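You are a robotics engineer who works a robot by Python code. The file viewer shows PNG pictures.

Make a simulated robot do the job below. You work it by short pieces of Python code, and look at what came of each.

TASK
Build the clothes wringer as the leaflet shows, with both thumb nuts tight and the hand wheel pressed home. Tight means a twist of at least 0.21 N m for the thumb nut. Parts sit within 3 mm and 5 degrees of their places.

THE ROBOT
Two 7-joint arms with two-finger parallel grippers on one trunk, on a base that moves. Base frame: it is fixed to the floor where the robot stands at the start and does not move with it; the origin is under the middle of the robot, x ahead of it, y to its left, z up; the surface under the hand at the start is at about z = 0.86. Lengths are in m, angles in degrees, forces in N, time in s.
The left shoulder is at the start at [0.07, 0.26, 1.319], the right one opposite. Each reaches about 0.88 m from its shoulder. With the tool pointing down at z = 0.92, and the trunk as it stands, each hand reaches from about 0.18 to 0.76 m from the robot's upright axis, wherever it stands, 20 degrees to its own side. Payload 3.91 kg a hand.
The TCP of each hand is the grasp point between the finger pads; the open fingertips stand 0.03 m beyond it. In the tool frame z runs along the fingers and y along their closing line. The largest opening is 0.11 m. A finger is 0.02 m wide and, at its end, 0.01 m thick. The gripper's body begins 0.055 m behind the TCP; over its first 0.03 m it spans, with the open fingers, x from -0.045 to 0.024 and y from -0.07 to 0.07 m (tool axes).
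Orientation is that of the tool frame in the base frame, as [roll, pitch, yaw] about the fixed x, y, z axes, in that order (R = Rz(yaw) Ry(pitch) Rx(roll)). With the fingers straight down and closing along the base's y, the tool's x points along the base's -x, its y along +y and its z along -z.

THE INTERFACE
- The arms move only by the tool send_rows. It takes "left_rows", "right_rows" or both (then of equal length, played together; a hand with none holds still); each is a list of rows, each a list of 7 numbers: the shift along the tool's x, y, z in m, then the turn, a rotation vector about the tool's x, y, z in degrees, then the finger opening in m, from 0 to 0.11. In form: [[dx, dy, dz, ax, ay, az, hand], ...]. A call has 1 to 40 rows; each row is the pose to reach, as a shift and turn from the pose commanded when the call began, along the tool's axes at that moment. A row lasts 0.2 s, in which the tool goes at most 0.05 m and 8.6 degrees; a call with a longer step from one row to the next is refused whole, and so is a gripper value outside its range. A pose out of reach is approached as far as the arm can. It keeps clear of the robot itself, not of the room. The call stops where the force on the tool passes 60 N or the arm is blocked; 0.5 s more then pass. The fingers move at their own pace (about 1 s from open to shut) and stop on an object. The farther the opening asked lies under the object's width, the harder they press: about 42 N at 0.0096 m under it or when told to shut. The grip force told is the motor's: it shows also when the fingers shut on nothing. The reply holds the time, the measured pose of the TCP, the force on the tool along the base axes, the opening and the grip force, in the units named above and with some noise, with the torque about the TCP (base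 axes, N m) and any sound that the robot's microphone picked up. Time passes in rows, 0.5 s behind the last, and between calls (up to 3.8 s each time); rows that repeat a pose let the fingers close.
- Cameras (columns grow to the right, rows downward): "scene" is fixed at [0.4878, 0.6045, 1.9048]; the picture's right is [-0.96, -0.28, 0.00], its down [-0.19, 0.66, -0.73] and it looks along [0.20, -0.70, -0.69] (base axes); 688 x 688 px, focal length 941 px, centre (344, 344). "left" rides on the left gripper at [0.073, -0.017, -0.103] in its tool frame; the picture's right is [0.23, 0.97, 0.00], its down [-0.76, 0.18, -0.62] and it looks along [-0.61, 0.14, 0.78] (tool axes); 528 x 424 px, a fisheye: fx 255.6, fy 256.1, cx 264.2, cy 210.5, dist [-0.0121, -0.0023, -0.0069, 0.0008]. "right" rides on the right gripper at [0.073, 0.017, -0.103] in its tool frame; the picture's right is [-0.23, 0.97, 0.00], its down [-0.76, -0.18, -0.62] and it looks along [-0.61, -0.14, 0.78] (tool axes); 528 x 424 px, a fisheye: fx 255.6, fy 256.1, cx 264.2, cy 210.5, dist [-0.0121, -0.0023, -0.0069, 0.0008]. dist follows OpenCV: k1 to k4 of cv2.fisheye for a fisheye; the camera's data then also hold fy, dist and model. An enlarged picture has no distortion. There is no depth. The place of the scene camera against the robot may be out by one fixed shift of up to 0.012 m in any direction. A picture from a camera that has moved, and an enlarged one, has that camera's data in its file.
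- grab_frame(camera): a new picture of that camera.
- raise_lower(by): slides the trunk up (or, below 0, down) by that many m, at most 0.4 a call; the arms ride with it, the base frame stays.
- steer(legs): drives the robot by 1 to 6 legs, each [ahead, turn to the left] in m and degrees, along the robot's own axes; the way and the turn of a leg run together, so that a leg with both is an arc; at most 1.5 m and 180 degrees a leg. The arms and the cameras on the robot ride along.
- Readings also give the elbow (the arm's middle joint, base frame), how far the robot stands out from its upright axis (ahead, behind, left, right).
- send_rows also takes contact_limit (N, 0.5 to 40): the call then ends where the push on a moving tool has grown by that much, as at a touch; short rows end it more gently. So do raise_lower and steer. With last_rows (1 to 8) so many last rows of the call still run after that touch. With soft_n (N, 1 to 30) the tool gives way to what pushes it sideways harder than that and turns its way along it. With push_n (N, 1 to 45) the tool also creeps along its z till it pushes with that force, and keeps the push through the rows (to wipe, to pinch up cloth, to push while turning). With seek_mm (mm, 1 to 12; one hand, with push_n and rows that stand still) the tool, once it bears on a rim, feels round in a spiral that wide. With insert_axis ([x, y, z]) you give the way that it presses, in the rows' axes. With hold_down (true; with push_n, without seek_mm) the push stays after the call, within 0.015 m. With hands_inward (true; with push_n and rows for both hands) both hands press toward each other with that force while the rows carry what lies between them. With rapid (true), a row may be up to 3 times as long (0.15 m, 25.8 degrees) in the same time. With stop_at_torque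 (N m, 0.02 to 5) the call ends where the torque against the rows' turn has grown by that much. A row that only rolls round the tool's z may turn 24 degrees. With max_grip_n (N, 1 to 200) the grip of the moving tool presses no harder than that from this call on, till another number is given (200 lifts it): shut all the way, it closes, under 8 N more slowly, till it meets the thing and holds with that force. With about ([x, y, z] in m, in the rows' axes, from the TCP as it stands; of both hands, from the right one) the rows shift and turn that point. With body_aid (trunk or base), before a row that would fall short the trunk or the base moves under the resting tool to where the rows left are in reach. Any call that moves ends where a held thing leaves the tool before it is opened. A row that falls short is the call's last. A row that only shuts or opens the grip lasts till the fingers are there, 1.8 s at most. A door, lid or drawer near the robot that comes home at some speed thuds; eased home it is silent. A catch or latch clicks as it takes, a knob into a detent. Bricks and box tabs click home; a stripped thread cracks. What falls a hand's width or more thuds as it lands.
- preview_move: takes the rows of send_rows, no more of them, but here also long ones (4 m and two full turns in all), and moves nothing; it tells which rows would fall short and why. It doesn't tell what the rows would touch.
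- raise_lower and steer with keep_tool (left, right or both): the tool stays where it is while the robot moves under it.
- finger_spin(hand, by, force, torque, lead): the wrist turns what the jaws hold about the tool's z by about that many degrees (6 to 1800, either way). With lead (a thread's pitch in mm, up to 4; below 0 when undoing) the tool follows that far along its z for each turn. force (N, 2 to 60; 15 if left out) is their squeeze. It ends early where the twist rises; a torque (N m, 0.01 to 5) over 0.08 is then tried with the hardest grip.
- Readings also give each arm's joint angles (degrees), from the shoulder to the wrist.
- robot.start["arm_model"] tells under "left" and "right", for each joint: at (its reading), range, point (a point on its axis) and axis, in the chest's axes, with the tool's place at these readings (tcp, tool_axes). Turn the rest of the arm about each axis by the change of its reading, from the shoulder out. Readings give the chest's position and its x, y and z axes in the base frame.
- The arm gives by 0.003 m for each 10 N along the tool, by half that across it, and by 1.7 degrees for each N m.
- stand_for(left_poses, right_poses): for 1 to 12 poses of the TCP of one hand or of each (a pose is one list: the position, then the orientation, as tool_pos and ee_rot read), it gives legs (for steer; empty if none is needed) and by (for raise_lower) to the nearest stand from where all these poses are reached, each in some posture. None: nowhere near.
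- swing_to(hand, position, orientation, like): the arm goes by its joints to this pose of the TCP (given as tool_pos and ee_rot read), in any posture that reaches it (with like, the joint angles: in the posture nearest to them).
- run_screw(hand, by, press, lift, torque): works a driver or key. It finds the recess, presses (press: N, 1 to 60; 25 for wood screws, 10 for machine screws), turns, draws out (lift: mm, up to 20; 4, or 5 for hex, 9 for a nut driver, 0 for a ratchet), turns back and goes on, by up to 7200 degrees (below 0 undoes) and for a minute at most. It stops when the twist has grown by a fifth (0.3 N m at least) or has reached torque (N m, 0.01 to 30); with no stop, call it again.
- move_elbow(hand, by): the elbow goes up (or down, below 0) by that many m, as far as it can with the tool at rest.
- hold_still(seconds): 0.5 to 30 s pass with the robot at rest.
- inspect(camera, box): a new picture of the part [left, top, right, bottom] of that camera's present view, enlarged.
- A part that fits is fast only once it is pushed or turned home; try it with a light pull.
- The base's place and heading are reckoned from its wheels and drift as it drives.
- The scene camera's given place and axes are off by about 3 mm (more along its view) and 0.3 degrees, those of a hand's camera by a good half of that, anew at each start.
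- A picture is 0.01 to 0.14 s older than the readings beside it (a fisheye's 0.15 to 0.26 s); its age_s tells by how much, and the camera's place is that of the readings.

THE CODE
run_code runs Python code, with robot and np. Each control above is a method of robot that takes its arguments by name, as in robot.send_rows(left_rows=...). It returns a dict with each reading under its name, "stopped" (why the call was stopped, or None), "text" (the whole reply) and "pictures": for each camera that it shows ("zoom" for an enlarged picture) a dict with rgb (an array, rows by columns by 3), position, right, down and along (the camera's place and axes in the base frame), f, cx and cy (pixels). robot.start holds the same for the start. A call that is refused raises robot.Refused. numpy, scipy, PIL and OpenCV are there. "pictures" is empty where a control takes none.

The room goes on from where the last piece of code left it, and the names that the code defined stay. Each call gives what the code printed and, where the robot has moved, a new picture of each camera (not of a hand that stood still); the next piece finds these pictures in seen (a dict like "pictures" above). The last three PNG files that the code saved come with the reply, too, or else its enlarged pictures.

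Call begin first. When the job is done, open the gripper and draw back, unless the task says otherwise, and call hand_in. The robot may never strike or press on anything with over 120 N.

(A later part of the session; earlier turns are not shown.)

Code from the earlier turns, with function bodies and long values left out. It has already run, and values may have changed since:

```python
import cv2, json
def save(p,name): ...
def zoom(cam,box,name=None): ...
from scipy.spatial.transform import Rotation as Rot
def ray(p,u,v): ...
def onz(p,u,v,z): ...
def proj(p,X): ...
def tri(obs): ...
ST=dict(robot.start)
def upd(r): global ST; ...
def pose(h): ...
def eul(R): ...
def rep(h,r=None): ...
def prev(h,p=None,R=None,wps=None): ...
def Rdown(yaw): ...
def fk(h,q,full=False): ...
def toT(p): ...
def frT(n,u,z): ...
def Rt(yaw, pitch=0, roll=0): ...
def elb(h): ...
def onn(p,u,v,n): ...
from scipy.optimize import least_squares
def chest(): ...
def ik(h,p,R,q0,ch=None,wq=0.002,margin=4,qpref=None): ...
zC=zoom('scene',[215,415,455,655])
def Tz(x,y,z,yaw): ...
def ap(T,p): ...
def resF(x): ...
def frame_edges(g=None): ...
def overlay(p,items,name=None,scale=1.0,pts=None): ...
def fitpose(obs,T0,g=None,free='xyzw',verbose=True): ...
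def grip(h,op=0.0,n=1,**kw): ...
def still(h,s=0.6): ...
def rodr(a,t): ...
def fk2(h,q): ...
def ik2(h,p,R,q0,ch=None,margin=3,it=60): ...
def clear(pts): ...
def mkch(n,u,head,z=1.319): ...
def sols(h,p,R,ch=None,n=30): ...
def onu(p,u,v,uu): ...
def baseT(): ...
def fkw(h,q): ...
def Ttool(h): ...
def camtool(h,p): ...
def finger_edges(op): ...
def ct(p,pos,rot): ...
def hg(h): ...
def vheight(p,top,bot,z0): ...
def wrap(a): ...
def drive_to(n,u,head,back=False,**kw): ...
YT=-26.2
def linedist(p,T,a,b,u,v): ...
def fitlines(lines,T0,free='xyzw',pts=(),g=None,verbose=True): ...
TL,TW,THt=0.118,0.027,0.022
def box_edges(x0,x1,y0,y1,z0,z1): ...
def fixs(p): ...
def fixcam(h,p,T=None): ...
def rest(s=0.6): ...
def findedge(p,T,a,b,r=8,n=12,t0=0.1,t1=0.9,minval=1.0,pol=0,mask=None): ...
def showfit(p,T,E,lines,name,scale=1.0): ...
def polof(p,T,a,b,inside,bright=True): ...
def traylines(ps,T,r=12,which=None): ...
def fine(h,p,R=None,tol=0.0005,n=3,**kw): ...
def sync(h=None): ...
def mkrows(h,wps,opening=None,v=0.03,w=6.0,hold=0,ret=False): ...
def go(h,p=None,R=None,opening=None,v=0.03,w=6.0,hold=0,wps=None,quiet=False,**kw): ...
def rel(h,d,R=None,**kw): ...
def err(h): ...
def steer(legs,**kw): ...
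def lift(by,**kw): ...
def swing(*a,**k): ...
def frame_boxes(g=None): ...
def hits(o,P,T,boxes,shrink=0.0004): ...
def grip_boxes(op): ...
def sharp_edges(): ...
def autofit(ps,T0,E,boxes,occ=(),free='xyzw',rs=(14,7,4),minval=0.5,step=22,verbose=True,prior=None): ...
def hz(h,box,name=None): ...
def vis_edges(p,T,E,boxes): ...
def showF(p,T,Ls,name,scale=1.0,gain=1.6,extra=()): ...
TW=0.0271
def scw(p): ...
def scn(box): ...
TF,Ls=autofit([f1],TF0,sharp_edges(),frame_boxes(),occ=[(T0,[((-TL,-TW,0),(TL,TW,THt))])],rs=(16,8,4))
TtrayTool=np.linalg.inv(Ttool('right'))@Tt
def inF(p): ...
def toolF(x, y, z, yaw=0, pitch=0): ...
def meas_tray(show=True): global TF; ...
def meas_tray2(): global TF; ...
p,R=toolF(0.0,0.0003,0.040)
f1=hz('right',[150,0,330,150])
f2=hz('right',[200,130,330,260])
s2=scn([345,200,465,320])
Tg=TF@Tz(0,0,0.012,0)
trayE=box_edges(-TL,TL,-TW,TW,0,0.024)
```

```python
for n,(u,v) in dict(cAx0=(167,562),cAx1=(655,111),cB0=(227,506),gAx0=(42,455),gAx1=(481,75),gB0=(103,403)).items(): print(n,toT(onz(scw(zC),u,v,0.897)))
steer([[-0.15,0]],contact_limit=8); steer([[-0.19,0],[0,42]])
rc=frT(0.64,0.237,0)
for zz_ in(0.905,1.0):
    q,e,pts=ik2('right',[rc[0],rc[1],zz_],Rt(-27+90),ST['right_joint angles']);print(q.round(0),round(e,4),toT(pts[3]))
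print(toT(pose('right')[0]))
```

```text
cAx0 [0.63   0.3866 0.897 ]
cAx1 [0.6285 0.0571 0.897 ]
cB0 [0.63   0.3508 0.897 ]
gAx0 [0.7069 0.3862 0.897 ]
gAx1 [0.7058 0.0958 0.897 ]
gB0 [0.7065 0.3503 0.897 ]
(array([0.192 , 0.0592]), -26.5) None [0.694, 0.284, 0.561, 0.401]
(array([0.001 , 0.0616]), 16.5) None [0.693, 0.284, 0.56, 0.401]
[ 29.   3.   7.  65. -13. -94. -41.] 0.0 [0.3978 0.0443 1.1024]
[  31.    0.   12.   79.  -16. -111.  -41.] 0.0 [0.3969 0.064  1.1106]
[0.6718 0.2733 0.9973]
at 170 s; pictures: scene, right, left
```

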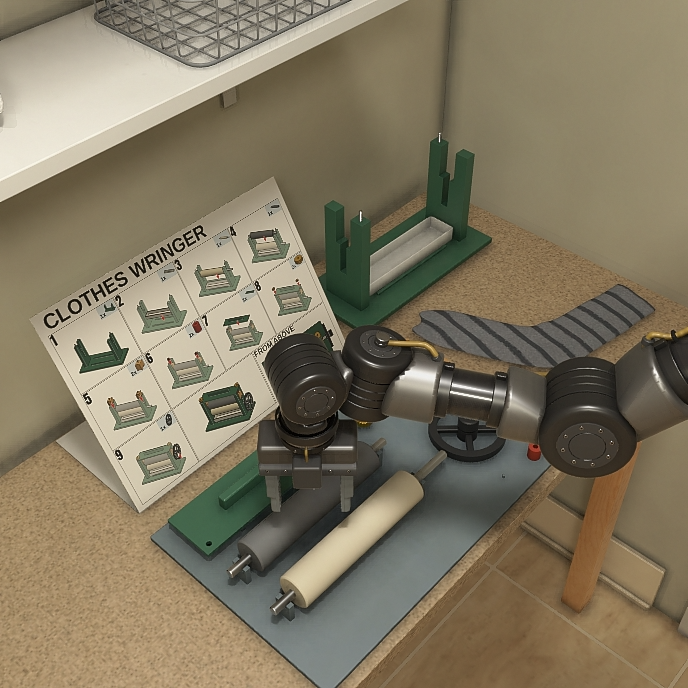

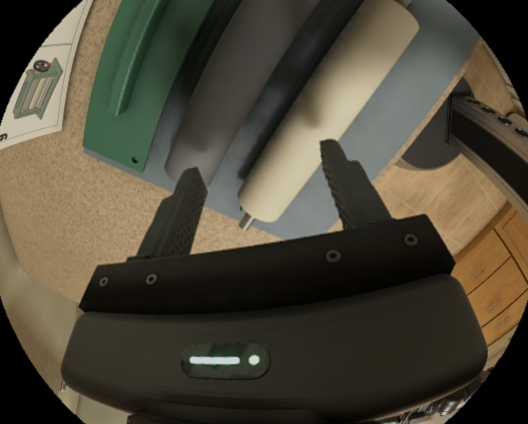

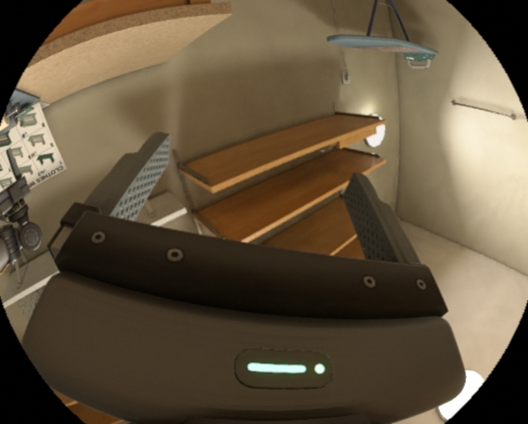

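```python
rc=frT(0.631,0.232,1.0)
go('right',rc,Rt(-26.3+90),opening=0.062); rest(); elb('right')
def circ(x,r,n=32,ax=0,c=(0,0)):
    P=[]
    for a in np.linspace(0,2*np.pi,n+1):
        u,v=c[0]+r*np.cos(a),c[1]+r*np.sin(a); P.append((x,u,v) if ax==0 else (u,v,x))
    return list(zip(P[:-1],P[1:]))
def sil(p,T,x0,x1,r,ax=0):
    o=ap(np.linalg.inv(T),p['position']); d=o[1:] if ax==0 else o[:2]; D=np.linalg.norm(d); a=np.arctan2(d[1],d[0]); b=np.arccos(min(1,r/D)); E=[]
    for s in(-1,1):
        u,v=r*np.cos(a+s*b),r*np.sin(a+s*b); E.append(((x0,u,v),(x1,u,v)) if ax==0 else ((u,v,x0),(u,v,x1)))
    return E
def cyl(p,T,x0,x1,r,ax=0): return circ(x0,r,ax=ax)+circ(x1,r,ax=ax)+sil(p,T,x0,x1,r,ax)
RO=dict(Lb=.115,R=.024,La=.146,Lc=.184,ra=.006)
def rollE(p,T,long=True): return cyl(p,T,-RO['Lb'],RO['Lb'],RO['R'])+cyl(p,T,-RO['La'],-RO['Lb'],RO['ra'])+cyl(p,T,RO['Lb'],RO['Lc'] if long else RO['La'],RO['ra'])
c=frT(0.6293,0.2405,0.897); Tc=Tz(*c,-116.4); c=frT(0.7064,0.2405,0.897); Tgr=Tz(*c,-116.4)
zCw=scw(zC); overlay(zCw,[(Tc,rollE(zCw,Tc),(255,0,0)),(Tgr,rollE(zCw,Tgr,False),(255,255,0))],'c.png',scale=1.5)
f1=hz('right',[150,0,330,130]); f2=hz('right',[210,150,320,260])
overlay(f1,[(Tc,rollE(f1,Tc),(255,0,0))],'a.png');overlay(f2,[(Tc,rollE(f2,Tc),(255,0,0))],'b.png');
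```

```text
right t 171.7 pos [0.6691, -0.0726, 0.9999] rot [179.9, -0.1, -116.3] F [0.2, 0.6, 0.6] T [0.0, -0.04, -0.04] op 0.0624 gf 0.1 stop None
   >> right joints allow a turn about the tool's z of: [0.0, -150.0]
right elbowT [0.388  0.0609 1.1059] q [30.0, -0.4, 12.1, 82.0, -16.9, -112.4, -41.9]
at 172 s; pictures: scene, right, c.png, a.png, b.png
```

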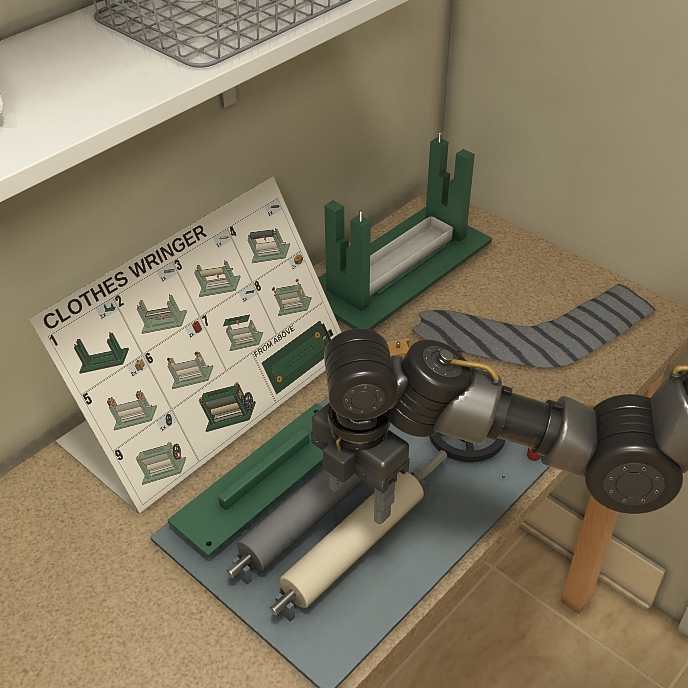

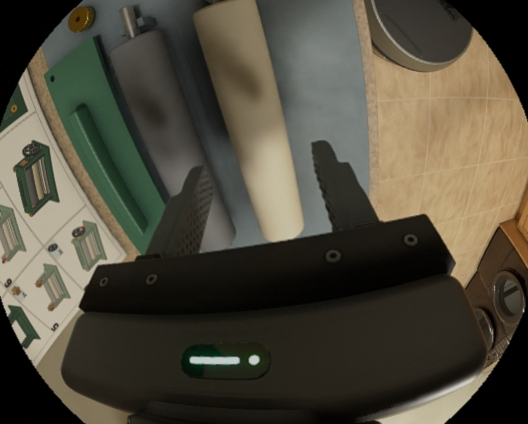

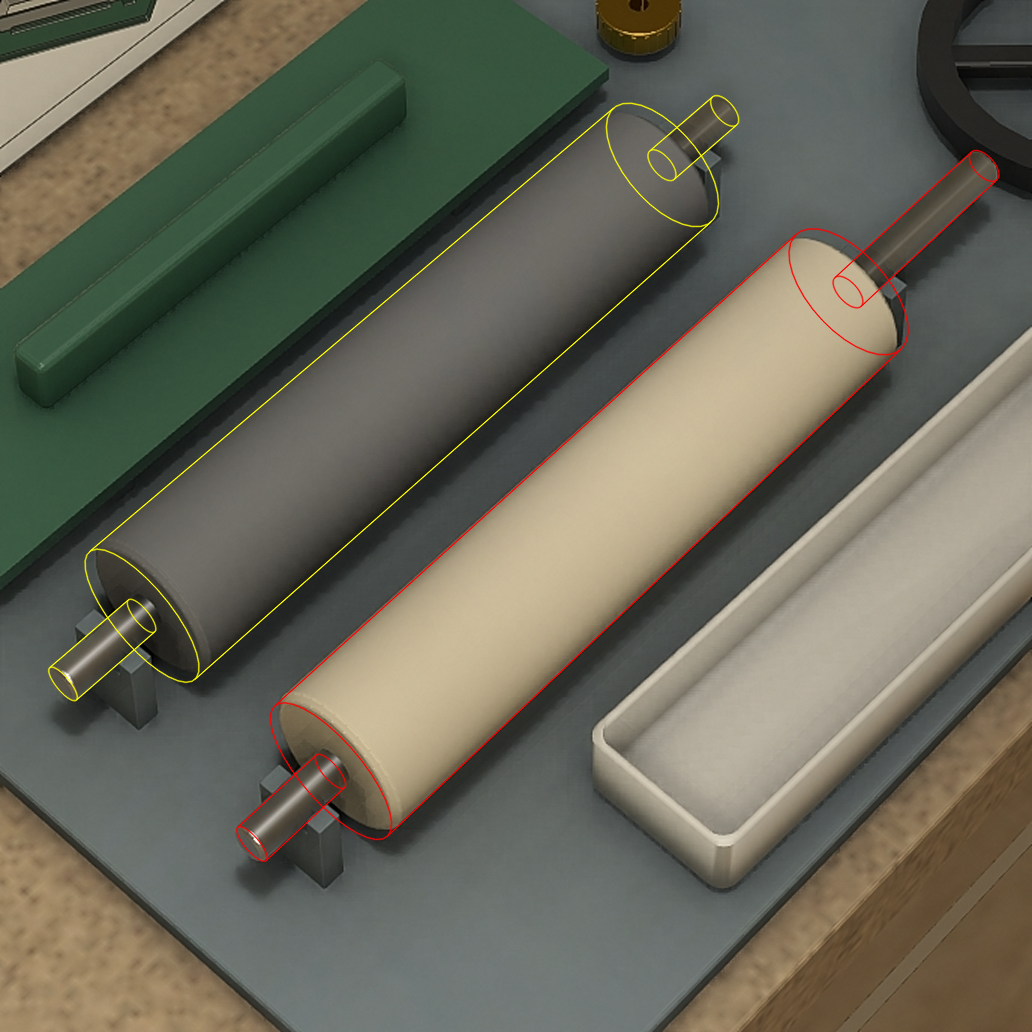

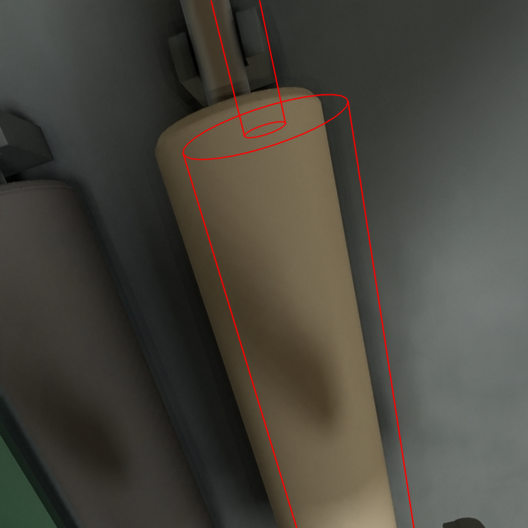

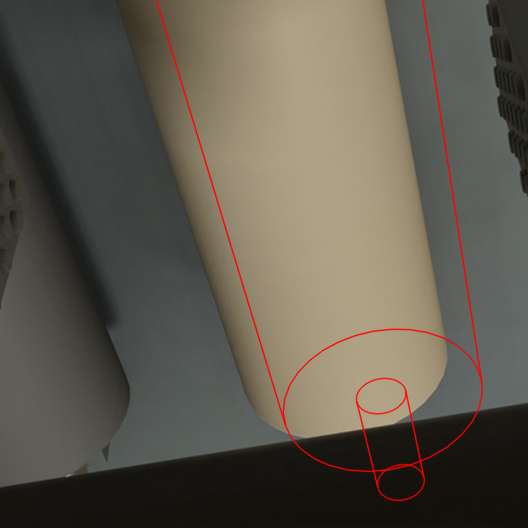

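```python
RO['Lb']=0.111
def arc_pts(p,T,x,r,side,ax=0,n=24,rr=10,pol=0,lim=0.75,minval=1.0):
    # outline points of the end circle at x that face the camera (side=+1) or away (-1)
    o=ap(np.linalg.inv(T),p['position']); d=o[1:] if ax==0 else o[:2]; a0=np.arctan2(d[1],d[0])+(0 if side>0 else np.pi); out=[]
    for a in a0+np.linspace(-lim,lim,n):
        P=[(x,r*np.cos(t),r*np.sin(t)) if ax==0 else (r*np.cos(t),r*np.sin(t),x) for t in(a-.03,a+.03)]
        uv=findedge(p,T,P[0],P[1],r=rr,n=1,t0=.5,t1=.5,minval=minval)
        if uv: out.append((p,(P[0],P[1]),uv))
    return out
def rfit(Ls,T0,free,verbose=True):
    def mk(x):
        d=dict(zip(free,x)); T=T0.copy()
        T[:3,3]+=[d.get('x',0),d.get('y',0),d.get('z',0)]; T[:3,3]+=T0[:3,:3]@[d.get('X',0),d.get('Y',0),d.get('Z',0)]
        T[:3,:3]=Rot.from_rotvec([d.get('r',0),d.get('p',0),d.get('w',0)]).as_matrix()@T0[:3,:3]@Rot.from_rotvec([d.get('R',0),d.get('P',0),d.get('W',0)]).as_matrix(); return T
    f=lambda x:np.array([linedist(p,mk(x),a,b,u,v) for p,(a,b),uv in Ls for u,v in uv])
    s=least_squares(f,np.zeros(len(free)),x_scale=0.005,loss='cauchy',f_scale=1.5); T=mk(s.x)
    if verbose: print('pose',T[:3,3],np.round(eul(T[:3,:3]),2),'T',toT(T[:3,3]),'n',len(s.fun),'inl',int((np.abs(s.fun)<1.5).sum()),'med',np.median(np.abs(s.fun)).round(2))
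    return T
def gmask(p,P): return 'T' in p and hits(p['position'],P,p['T'],grip_boxes(p.get('op',0.05)),-0.002)
def fitroller(ps,T,ends,free='XYZW',rs=(20,8,4),bright=True):
    for r in rs:
        Ls=[]
        for p in ps:
            for a,b in sil(p,T,-RO['Lb']+.004,RO['Lb']-.004,RO['R']):
                uv=findedge(p,T,a,b,r=r,n=40,t0=0,t1=1,mask=gmask,pol=polof(p,T,a,b,(0,0,0)) if bright else 0)
                if uv: Ls.append((p,(a,b),uv))
        for p,x,side in ends: Ls+=arc_pts(p,T,x-np.sign(x)*0.0004,RO['R']-0.0006,side,rr=r,n=10)
        T=rfit(Ls,T,free,verbose=r==rs[-1])
    return T,Ls
def showR(p,T,Ls,name,long=True):
    im=overlay(p,[(T,rollE(p,T,long),(255,255,0))])
    for q,_,uv in Ls:
        if q is p:
            for u,v in uv: cv2.circle(im,(int(round(u)),int(round(v))),2,(255,0,0),-1)
    save(im,name)
c=frT(0.6373,0.232,0.897); T0=Tz(*c,-116.0)
Tc,Ls=fitroller([f1,f2],T0,[(f1,RO['Lb'],1)]); showR(f1,Tc,Ls,'a.png'); showR(f2,Tc,Ls,'b.png')
```

```text
pose [ 0.6738 -0.072   0.8972] [   0.      0.   -116.09] T [0.6363 0.2329 0.8972] n 71 inl 71 med 0.48
at 172 s; pictures: a.png, b.png
```

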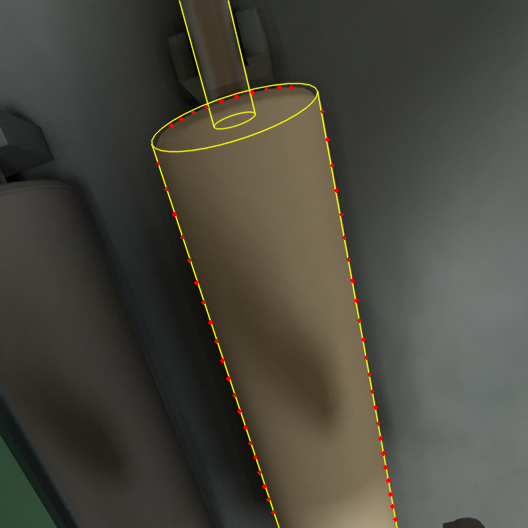

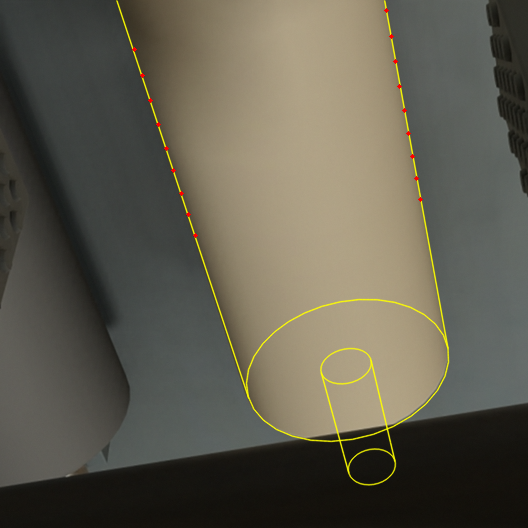

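```python
pc=ap(Tc,[0.003,0,0]); Rg=Rt(-116.1+180)
go('right',pc+[0,0,0.06],Rg,opening=0.060,v=0.02,quiet=True); rest(); err('right')
go('right',pc+[0,0,0.010],Rg,v=0.006,contact_limit=4); rest(); err('right')
grip('right',0.0,3,max_grip_n=200); rest(); rep('right')
TrollTool=np.linalg.inv(Ttool('right'))@Tc; print(TrollTool)
rel('right',[0,0,0.045],v=0.005,contact_limit=20); still('right',1.0); err('right')
f1=hz('right',[130,0,330,150]); T0=Ttool('right')@TrollTool; showR(f1,T0,[],'a.png')
```

```text
meas-cmd mm [-1.3  0.9  1.5] deg [ 0.18 -0.31 -0.1 ]
right t 176.6 pos [0.6718, -0.0751, 0.9082] rot [-179.9, 0.3, -116.2] F [0.6, 0.0, 0.0] T [0.04, 0.03, -0.01] op 0.06 gf 0.0 stop None
   >> right joints allow a turn about the tool's z of: [360.0, -270.0]
   meas-cmd mm [-1.1 -0.8  2.6] deg [ 0.18 -0.31 -0.1 ]
right t 178.3 pos [0.6713, -0.0746, 0.9077] rot [179.9, 0.1, -116.2] F [-3.7, 1.3, 0.6] T [0.07, 0.04, -0.02] op 0.047 gf 42.2 stop None
   >> right joints allow a turn about the tool's z of: [360.0, -270.0]
right t 178.9 pos [0.6713, -0.0746, 0.9077] rot [179.9, 0.1, -116.2] F [-2.6, 0.9, -0.1] T [0.04, -0.03, -0.05] op 0.047 gf 42.2 stop None
[[ 1.     -0.002  -0.0017 -0.0034]
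 [-0.002  -1.      0.0017 -0.0011]
 [-0.0017 -0.0017 -1.      0.0105]
 [ 0.      0.      0.      1.    ]]
right t 181.1 pos [0.6712, -0.0753, 0.9512] rot [-180.0, 0.1, -116.2] F [0.2, 0.7, -7.5] T [0.0, -0.03, 0.0] op 0.047 gf 42.3 stop None
   >> right joints allow a turn about the tool's z of: [10.0, -180.0]
right t 182.1 pos [0.6709, -0.0756, 0.9513] rot [-180.0, 0.0, -116.2] F [0.8, -0.2, -7.7] T [-0.01, 0.02, -0.01] op 0.047 gf 42.4 stop None
   meas-cmd mm [-1.6 -0.9 -0.9] deg [-0.  -0.  -0.1]
at 182 s; pictures: scene, right, a.png
```

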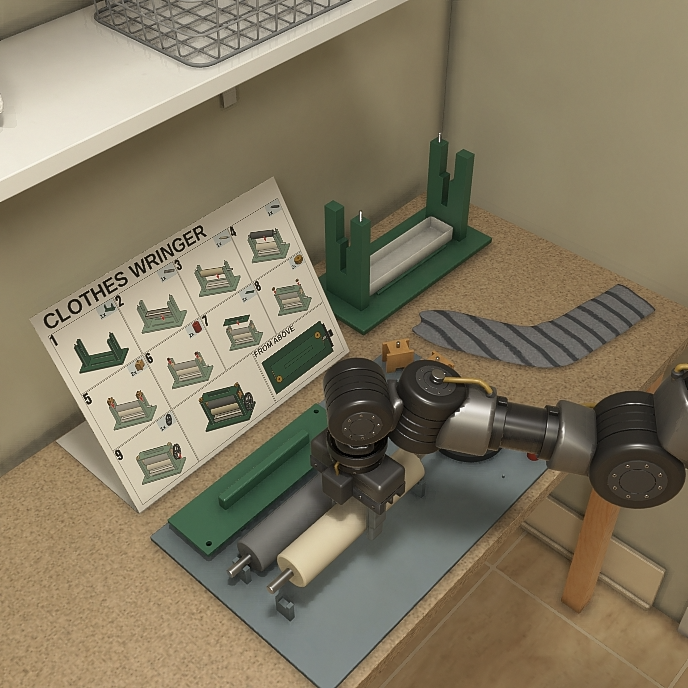

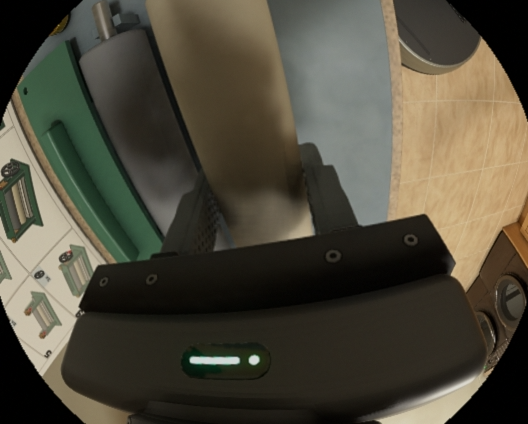

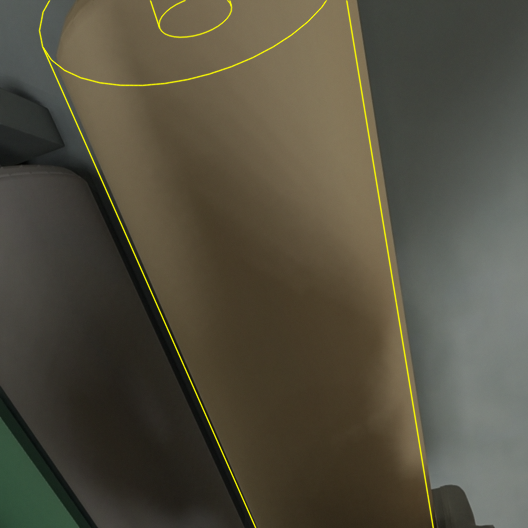

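```python
TrollTool[1,3]=0
rel('right',[0,0,0.045],v=0.01,quiet=True)
steer([[0,YT-ST['robot x, y, heading'][2]]])
def rollpose(x,y,z,tilt,TT=None):
    TT=TrollTool if TT is None else TT
    R=Rot.from_rotvec(TF[:3,0]*np.radians(tilt)).as_matrix()@Rt(eul(TF[:3,:3])[2]+180)
    return ap(TF,[x,y,z])-R@TT[:3,3],R
for nb in(0.30,0.33,0.36):
  for y,z,t in[(-0.10,.225,30),(0,.225,25),(0,.14,25),(0,.078,25),(0,.078,10)]:
    p,R=rollpose(0,y,z,t); q,e,pts=ik2('right',p,R,[40,3,5,55,-20,-90,-75],mkch(nb,0.06,YT,1.418));print(nb,y,z,t,q.round(0),round(e,4),clear(pts))
print(toT(pose('right')[0]))
```

```text
(array([0.0004, 0.0632]), -25.4) None [0.641, 0.284, 0.56, 0.373]
0.3 -0.1 0.225 30 [  23.  -10.   25.  114.  -28. -104.  -88.] 0.0 [0.2186 0.2526 0.1439 0.1533]
0.3 0 0.225 25 [ 36.  -1.  16.  88. -26. -99. -78.] 0.0 [0.2032 0.1414 0.112  0.1976]
0.3 0 0.14 25 [ 30.   3.  10.  80. -24. -85. -75.] 0.0 [0.199  0.1414 0.1847 0.1768]
0.3 0 0.078 25 [ 28.   6.   4.  71. -21. -74. -74.] 0.0 [0.1979 0.1414 0.2419 0.1566]
0.3 0 0.078 10 [ 37.   5.   6.  58. -21. -85. -76.] 0.0 [0.1988 0.1052 0.2277 0.168 ]
0.33 -0.1 0.225 30 [  20.  -13.   27.  120.  -27. -106.  -93.] 0.0001 [0.2241 0.2526 0.1439 0.1481]
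0.33 0 0.225 25 [  32.   -3.   19.   96.  -27. -103.  -81.] 0.0 [0.2062 0.1414 0.112  0.1834]
0.33 0 0.14 25 [ 26.   1.  13.  88. -26. -88. -76.] 0.0 [0.2003 0.1414 0.1848 0.161 ]
0.33 0 0.078 25 [ 23.   5.   7.  79. -23. -77. -74.] 0.0001 [0.1976 0.1414 0.242  0.1543]
0.33 0 0.078 10 [ 32.   4.   9.  68. -23. -90. -76.] 0.0 [0.1986 0.1052 0.2277 0.168 ]
0.36 -0.1 0.225 30 [  17.  -16.   30.  126.  -25. -108.  -97.] 0.0 [0.2241 0.2526 0.1439 0.1449]
0.36 0 0.225 25 [  29.   -6.   21.  103.  -27. -106.  -83.] 0.0001 [0.2098 0.1414 0.1119 0.1718]
0.36 0 0.14 25 [ 22.  -1.  16.  95. -27. -91. -78.] 0.0 [0.2026 0.1414 0.1847 0.1483]
0.36 0 0.078 25 [ 19.   4.  10.  86. -24. -80. -74.] 0.0 [0.1981 0.1414 0.2419 0.1406]
0.36 0 0.078 10 [ 27.   2.  12.  76. -25. -94. -76.] 0.0 [0.1992 0.1052 0.2277 0.1658]
[ 0.586  -0.2383  0.9957]
at 186 s; pictures: scene, right, left
```

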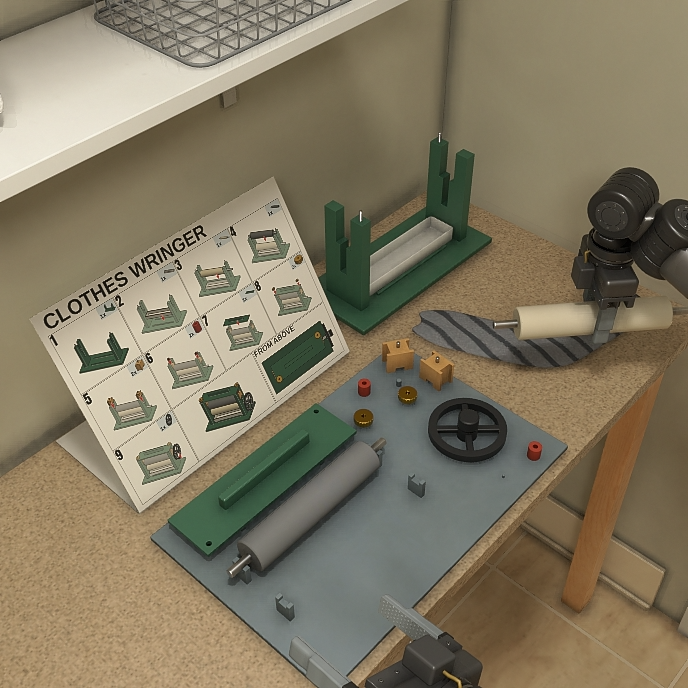

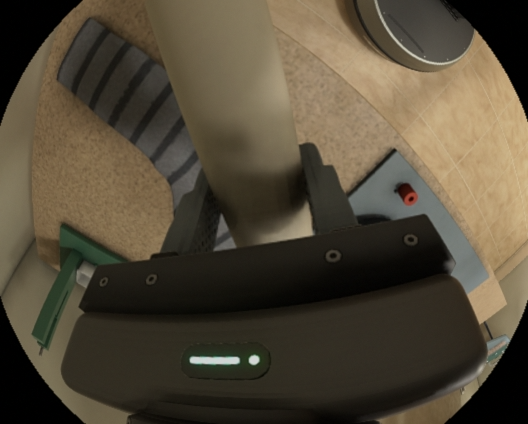

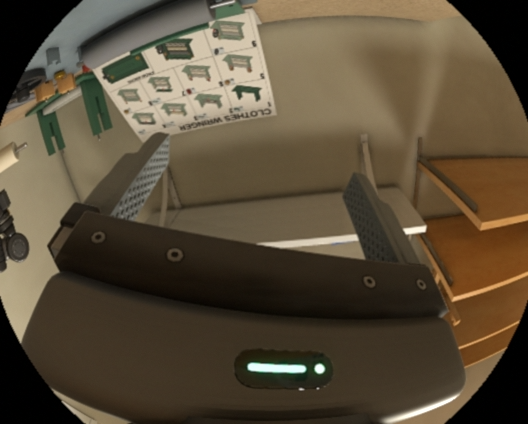

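```python
p,R=rollpose(0,-0.35,0.23,25)
r=prev('right',p,R)
if 'every row' in r['text']:
    go('right',p,R,v=0.02,w=4); elb('right'); err('right')
    steer([[0.28,0]]); rep('right'); print(inF(pose('right')[0]))
    T0=Ttool('right')@TrollTool
    f0=hg('right'); showF(f0,TF,[],'a.png',scale=1.5)
    s2=scn([305,100,515,310]); showF(s2,TF,[],'c.png',gain=1.2,extra=[(T0,rollE(s2,T0),(255,0,0))])
```

```text
every row is in reach
right t 189.5 pos [0.4377, -0.49, 1.1013] rot [-154.9, -0.1, -117.4] F [0.2, 0.4, -7.4] T [0.0, 0.03, -0.01] op 0.047 gf 42.3 stop None
   >> right joints allow a turn about the tool's z of: [50.0, -110.0]
right elbowT [ 0.2876 -0.165   1.1096] q [30.7, -6.3, 23.6, 101.9, -32.7, -106.6, -79.8]
   meas-cmd mm [-1.3  1.2  0.1] deg [-0.13 -0.04  0.1 ]
(array([0.2786, 0.0653]), -25.6) None [0.65, 0.284, 0.56, 0.417]
right t 192.7 pos [0.6903, -0.6161, 1.101] rot [-154.9, -0.1, -117.7] F [0.1, 0.1, -7.0] T [0.01, 0.02, -0.01] op 0.047 gf 42.2 stop None
[-0.0018 -0.0738  0.2393]
at 193 s; pictures: scene, right, left, a.png, c.png
```

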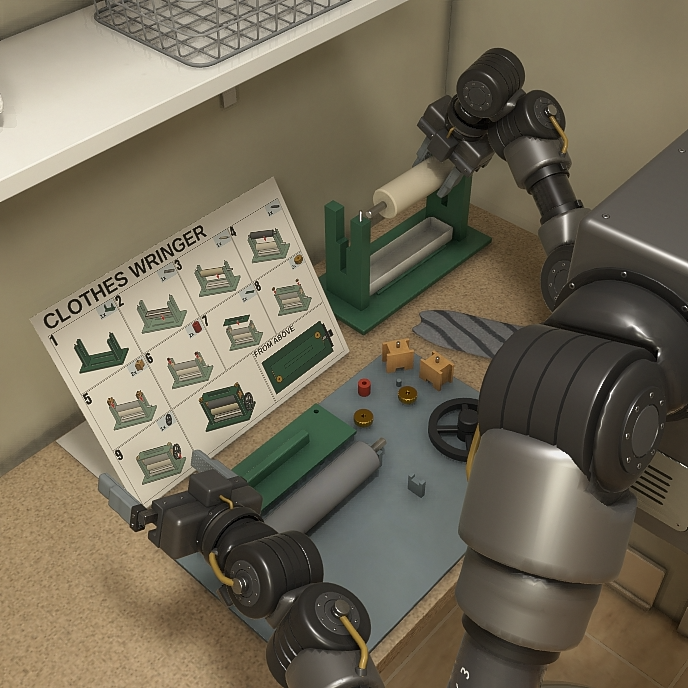

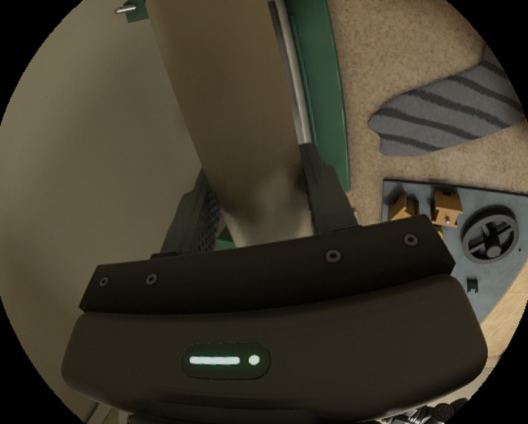

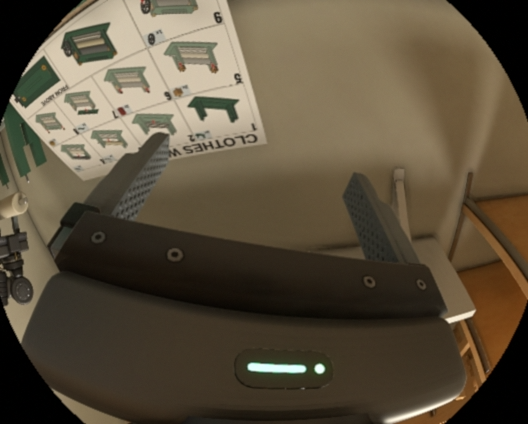

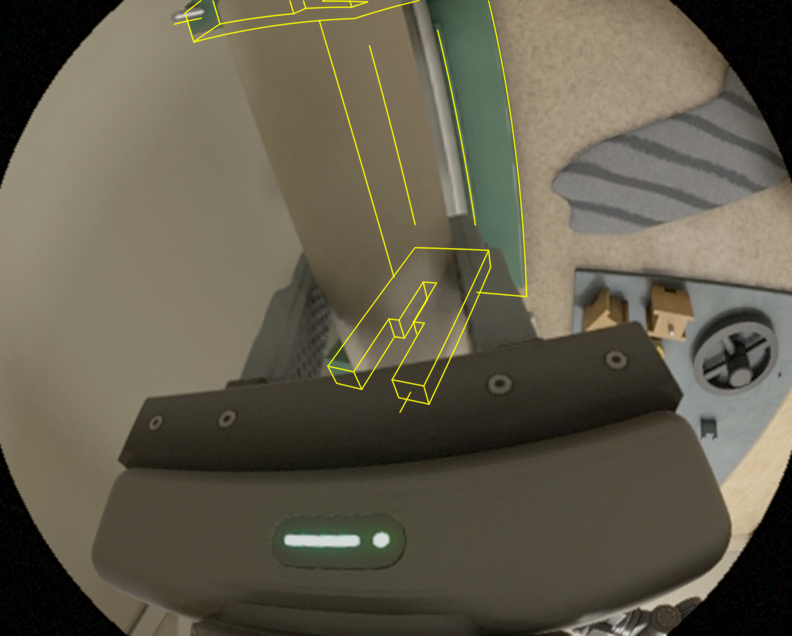

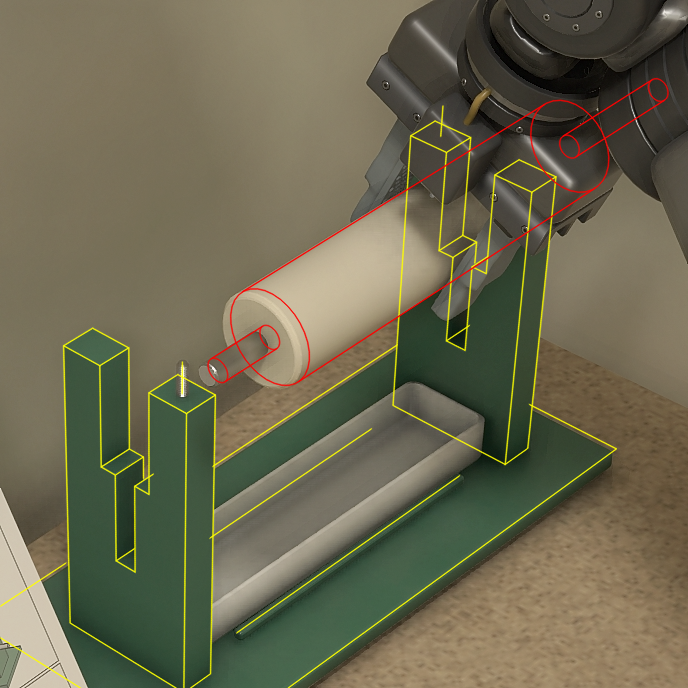

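```python
p,R=rollpose(0.003,-0.002,0.222,22)
go('right',p,R,v=0.01,w=2,contact_limit=5); rest(); elb('right')
T0=Ttool('right')@TrollTool
f1=hz('right',[60,0,240,110]); f2=hz('right',[230,0,410,110])
showF(f1,TF,[],'a.png',extra=[(T0,rollE(f1,T0),(255,0,0))]); showF(f2,TF,[],'b.png',extra=[(T0,rollE(f2,T0),(255,0,0))])
s2=scn([315,150,430,265]); showF(s2,TF,[],'c.png',gain=1.2,extra=[(T0,rollE(s2,T0),(255,0,0))])
```

```text
right t 196.4 pos [0.7472, -0.6528, 1.0935] rot [-157.9, -0.1, -117.3] F [0.7, -0.2, -7.4] T [-0.01, 0.01, 0.02] op 0.047 gf 42.0 stop None
   >> right joints allow a turn about the tool's z of: [330.0, -130.0]
right elbowT [ 0.617  -0.2057  1.1426] q [39.1, 0.8, 17.5, 82.3, -30.8, -99.8, -75.0]
at 197 s; pictures: scene, right, a.png, b.png, c.png
```

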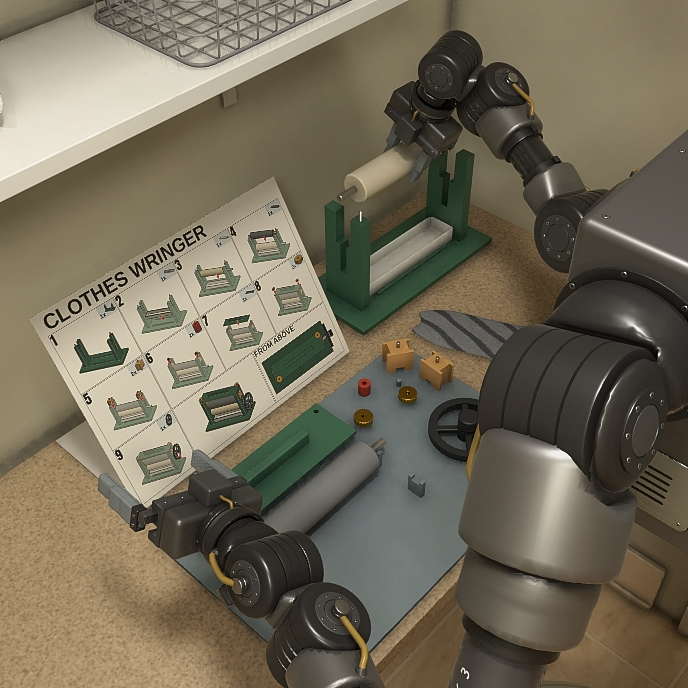

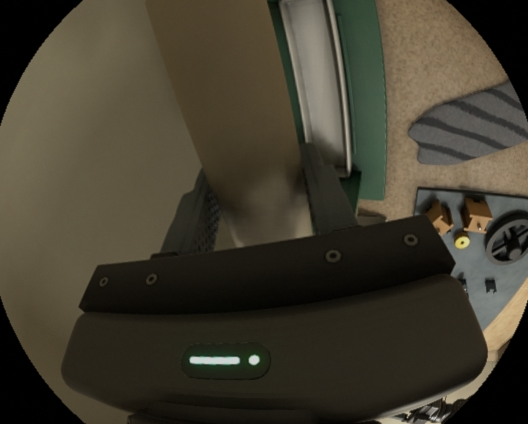

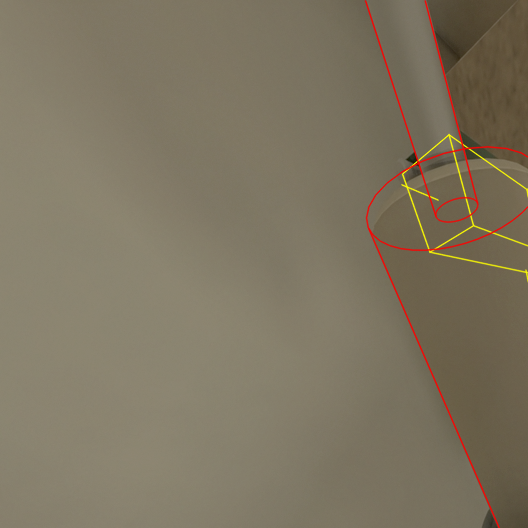

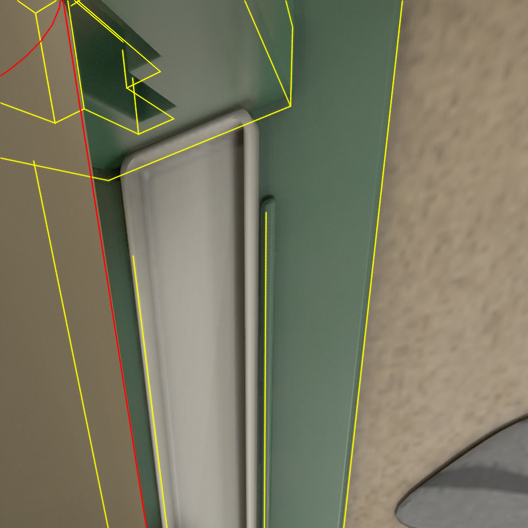

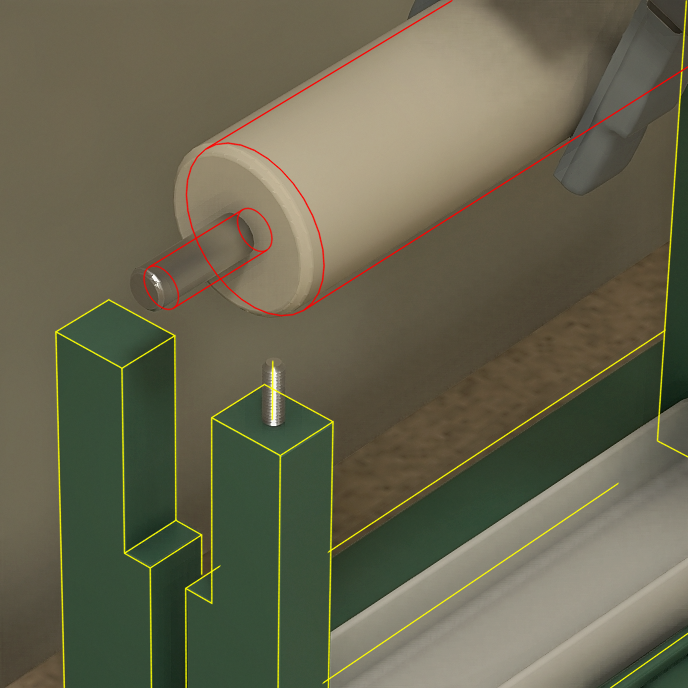

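```python
def roll_occ(T): return (T,[((-RO['Lb'],-.022,-.022),(RO['Lb'],.022,.022)),((-.15,-.006,-.006),(.185,.006,.006))])
tray_occ=lambda:(TF,[((-.119,-.028,.012),(.119,.028,.037))])
f3=hz('right',[250,100,410,240])
TF,Ls=autofit([f2,f3],TF,sharp_edges(),frame_boxes(),occ=[roll_occ(T0),tray_occ()],rs=(18,9,4))
showF(f2,TF,Ls,'b.png'); showF(f3,TF,Ls,'a.png')
Tr,Lr=fitroller([f1,f2],T0,[(f1,RO['Lb'],1)],free='XYZW',rs=(12,6,4),bright=False)
print(np.linalg.inv(Ttool('right'))@Tr); print(np.linalg.inv(TF)@Tr)
s2=scn([315,150,430,265]); showF(s2,TF,[],'c.png',gain=1.2,extra=[(Tr,rollE(s2,Tr),(255,0,0))])
```

```text
pose [ 0.7537 -0.6542  0.8632] [   0.      0.   -117.71] T [ 0.9651 -0.2542  0.8632] n 32 inl 30 med 0.43
pose [ 0.7525 -0.6501  1.0852] [  22.2    -0.14 -117.47] T [ 0.9622 -0.251   1.0852] n 40 inl 40 med 0.03
[[ 1.      0.0025 -0.0017 -0.0048]
 [ 0.0025 -1.      0.0017 -0.0001]
 [-0.0017 -0.0017 -1.      0.0091]
 [ 0.      0.      0.      1.    ]]
[[ 1.     -0.0048 -0.0006 -0.0031]
 [ 0.0042  0.9259 -0.3779 -0.003 ]
 [ 0.0024  0.3778  0.9259  0.222 ]
 [ 0.      0.      0.      1.    ]]
at 197 s; pictures: b.png, a.png, c.png
```

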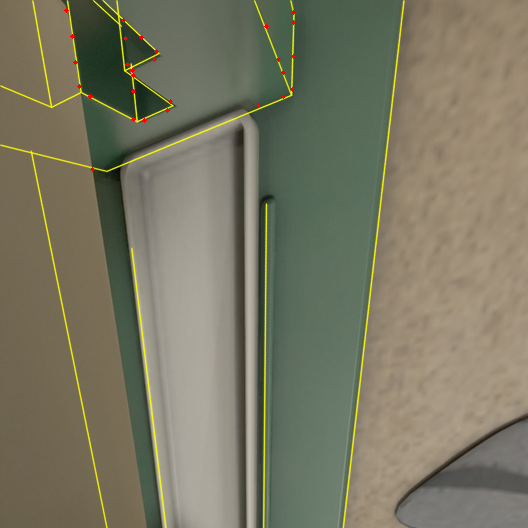

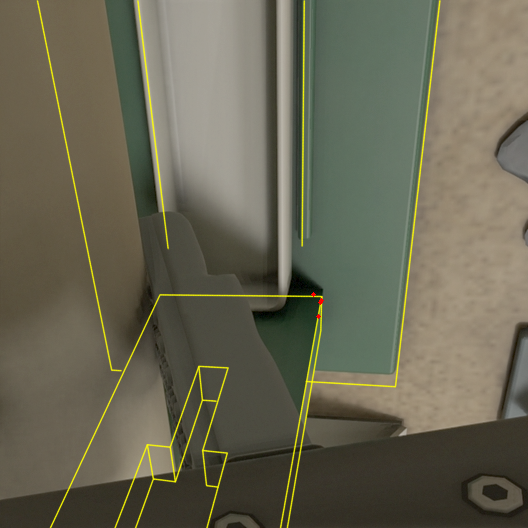

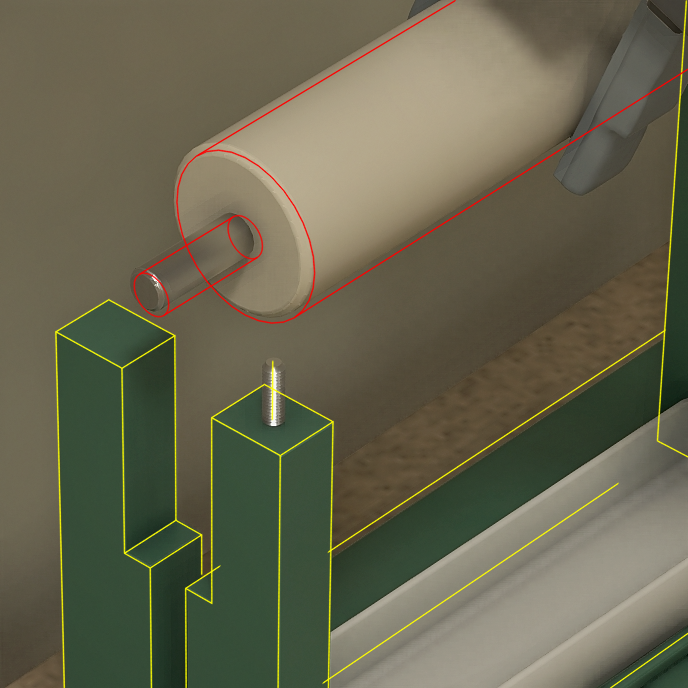

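```python
TrollTool=np.eye(4);TrollTool[:3,:3]=np.diag([1.,-1,-1]);TrollTool[:3,3]=[-0.0046,0,0.0093]
p,R=rollpose(0.0,-0.0005,0.222,20); go('right',p,R,v=0.005,w=2,quiet=True)
p,R=rollpose(0.0,-0.0005,0.138,20); go('right',p,R,v=0.005,contact_limit=5); rest(); err('right')
def look_roll(long=True,fit=True,sbox=[315,200,415,300]):
    global TF
    T0=Ttool('right')@TrollTool
    f2=hz('right',[210,0,400,110])
    if fit: TF,Ls=autofit([f2],TF,sharp_edges(),frame_boxes(),occ=[roll_occ(T0),tray_occ()],rs=(10,6,4),free='xyz')
    else: Ls=[]
    showF(f2,TF,Ls,'b.png',extra=[(T0,rollE(f2,T0,long),(255,0,0))])
    M=np.linalg.inv(TF)@T0; print('left end',ap(M,[-.13,0,0]),'mid',M[:3,3],'right end',ap(M,[.13,0,0]))
    s2=scn(sbox); showF(s2,TF,[],'c.png',gain=1.2,extra=[(T0,rollE(s2,T0,long),(255,0,0))]); return f2,s2
f2,s2=look_roll()
```

```text
right t 201.6 pos [0.7482, -0.6553, 1.0116] rot [-160.0, 0.0, -117.7] F [0.5, -0.1, -8.4] T [-0.03, 0.03, 0.03] op 0.047 gf 42.1 stop None
   >> right joints allow a turn about the tool's z of: [360.0, -230.0]
   meas-cmd mm [-0.1  1.3  2. ] deg [ 0.   -0.    0.01]
pose [ 0.7564 -0.6248  1.0054] [   0.      0.   -117.71] T [ 0.9545 -0.2267  1.0054] n 9 inl 9 med 0.42
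left end [-0.1038  0.0101 -0.0022] mid [ 0.0262  0.0101 -0.0022] right end [ 0.1562  0.0102 -0.0022]
at 202 s; pictures: scene, right, b.png, c.png
```

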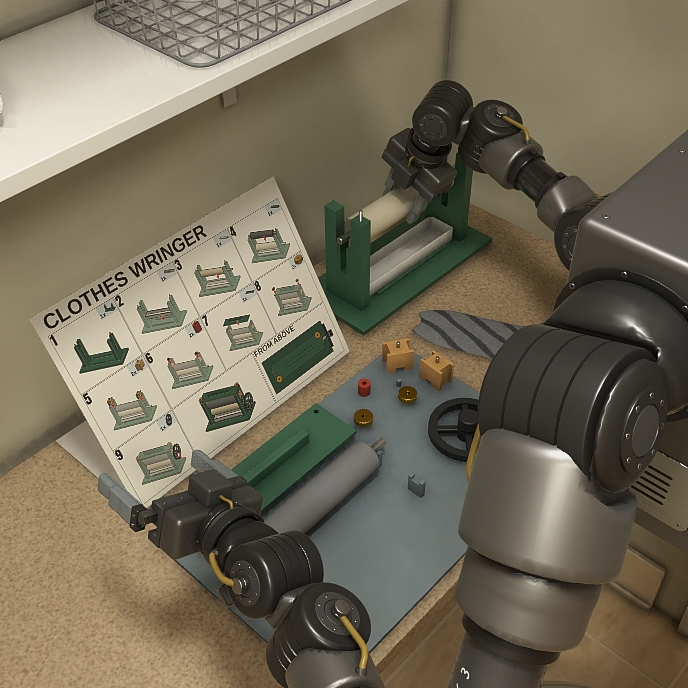

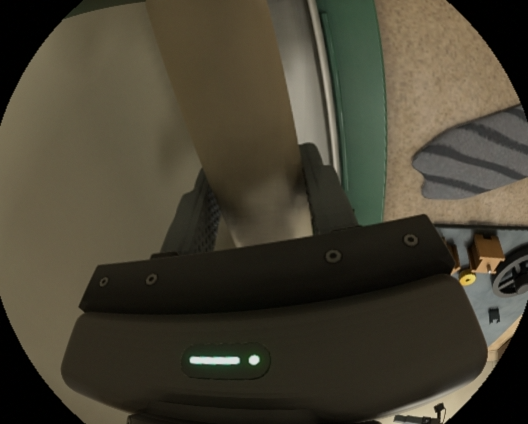

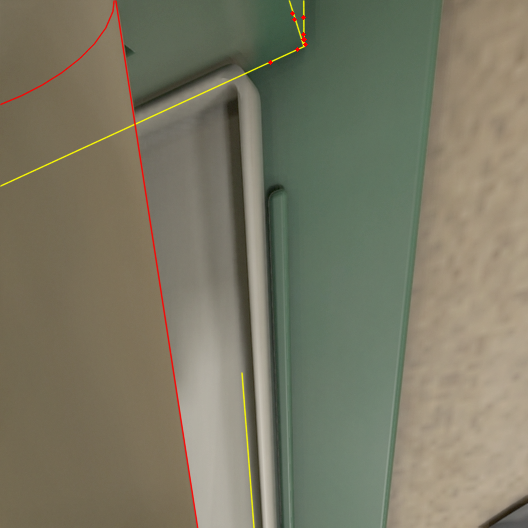

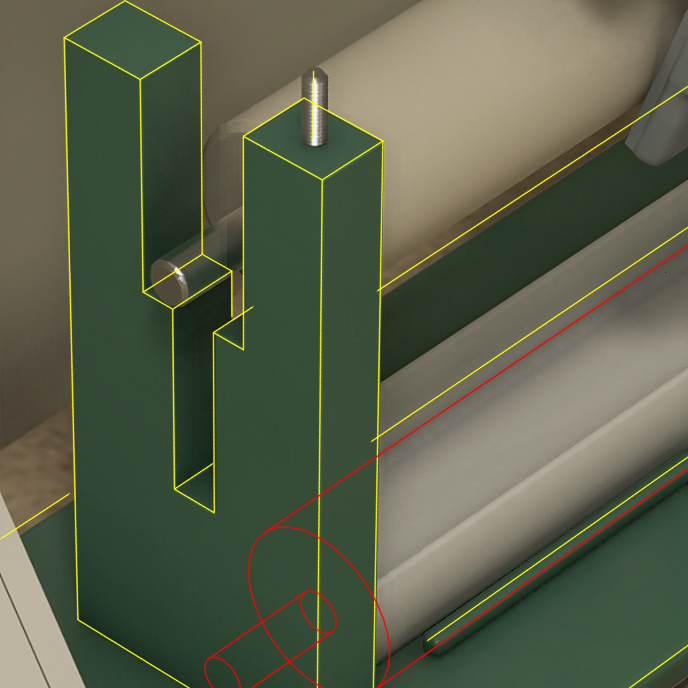

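```python
TF=Tz(0.7537,-0.6542,0.8632,-117.71)
def autofit(ps,T0,E,boxes,occ=(),free='xyzw',rs=(14,7,4),minval=0.5,step=22,verbose=True,sig=0.004,sigr=0.008):
    T=T0.copy(); x=np.zeros(len(free)); S=np.array([sig if c in'xyz' else sigr for c in free])
    def mk(x):
        d=dict(zip(free,x)); T=T0.copy()
        T[:3,3]+=[d.get('x',0),d.get('y',0),d.get('z',0)]
        T[:3,:3]=Rot.from_rotvec([d.get('r',0),d.get('p',0),d.get('w',0)]).as_matrix()@T0[:3,:3]; return T
    for r in rs:
        Ls=[]
        for p in ps:
            oc=[(T,boxes,0.0004)]+[(a,b,-0.001) for a,b in occ]
            if 'T' in p: oc.append((p['T'],grip_boxes(p.get('op',0.05)),-0.001))
            mask=lambda p,P:any(hits(p['position'],P,a,b,s) for a,b,s in oc)
            for a,b in (E(p,T) if callable(E) else E):
                A,B=ap(T,a),ap(T,b)
                if min((A-p['position'])@p['along'],(B-p['position'])@p['along'])<-0.05: continue
                Lp=min(np.linalg.norm(proj(p,A)-proj(p,B)),900)
                if Lp<14: continue
                m=min(0.35,7/Lp); uv=findedge(p,T,a,b,r=r,n=max(2,int(Lp/step)),t0=m,t1=1-m,minval=minval,mask=mask)
                if uv: Ls.append((p,(a,b),uv))
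        O=[];D=[];AA=[];BB=[];FF=[]
        for p,(a,b),uv in Ls:
            for u,v in uv:
                o,d=ray(p,u,v);O.append(o);D.append(d);AA.append(a);BB.append(b);FF.append(p['f'])
        if len(O)<4: print('too few edges'); return T0,Ls
        O,D,AA,BB,FF=map(np.array,(O,D,AA,BB,FF)); c=max(0.8,r/5)
        def f0(x):
            T=mk(x); n=np.cross(AA@T[:3,:3].T+T[:3,3]-O,BB@T[:3,:3].T+T[:3,3]-O); n/=np.linalg.norm(n,axis=1)[:,None]
            return (n*D).sum(1)*FF
        def f(x):
            e=f0(x); return np.r_[np.sign(e)*c*np.sqrt(np.log1p((e/c)**2)),x/S]
        s=least_squares(f,x,x_scale=0.005); x=s.x; T=mk(x)
    e=f0(x); sd=np.sqrt(np.diag(np.linalg.inv(s.jac.T@s.jac)))
    if verbose: print('pose',T[:3,3],np.round(eul(T[:3,:3]),2),'shift',(x*1000).round(1),'sd',(sd*1000).round(1),'n',len(e),'inl',int((np.abs(e)<1.5).sum()),'med',np.median(np.abs(e)).round(2))
    return T,Ls
f2,s2=look_roll(fit=False,sbox=[320,215,380,275])
```

```text
left end [-0.1311 -0.0012  0.14  ] mid [-0.0011 -0.0012  0.14  ] right end [ 0.1289 -0.0012  0.14  ]
at 202 s; pictures: b.png, c.png
```

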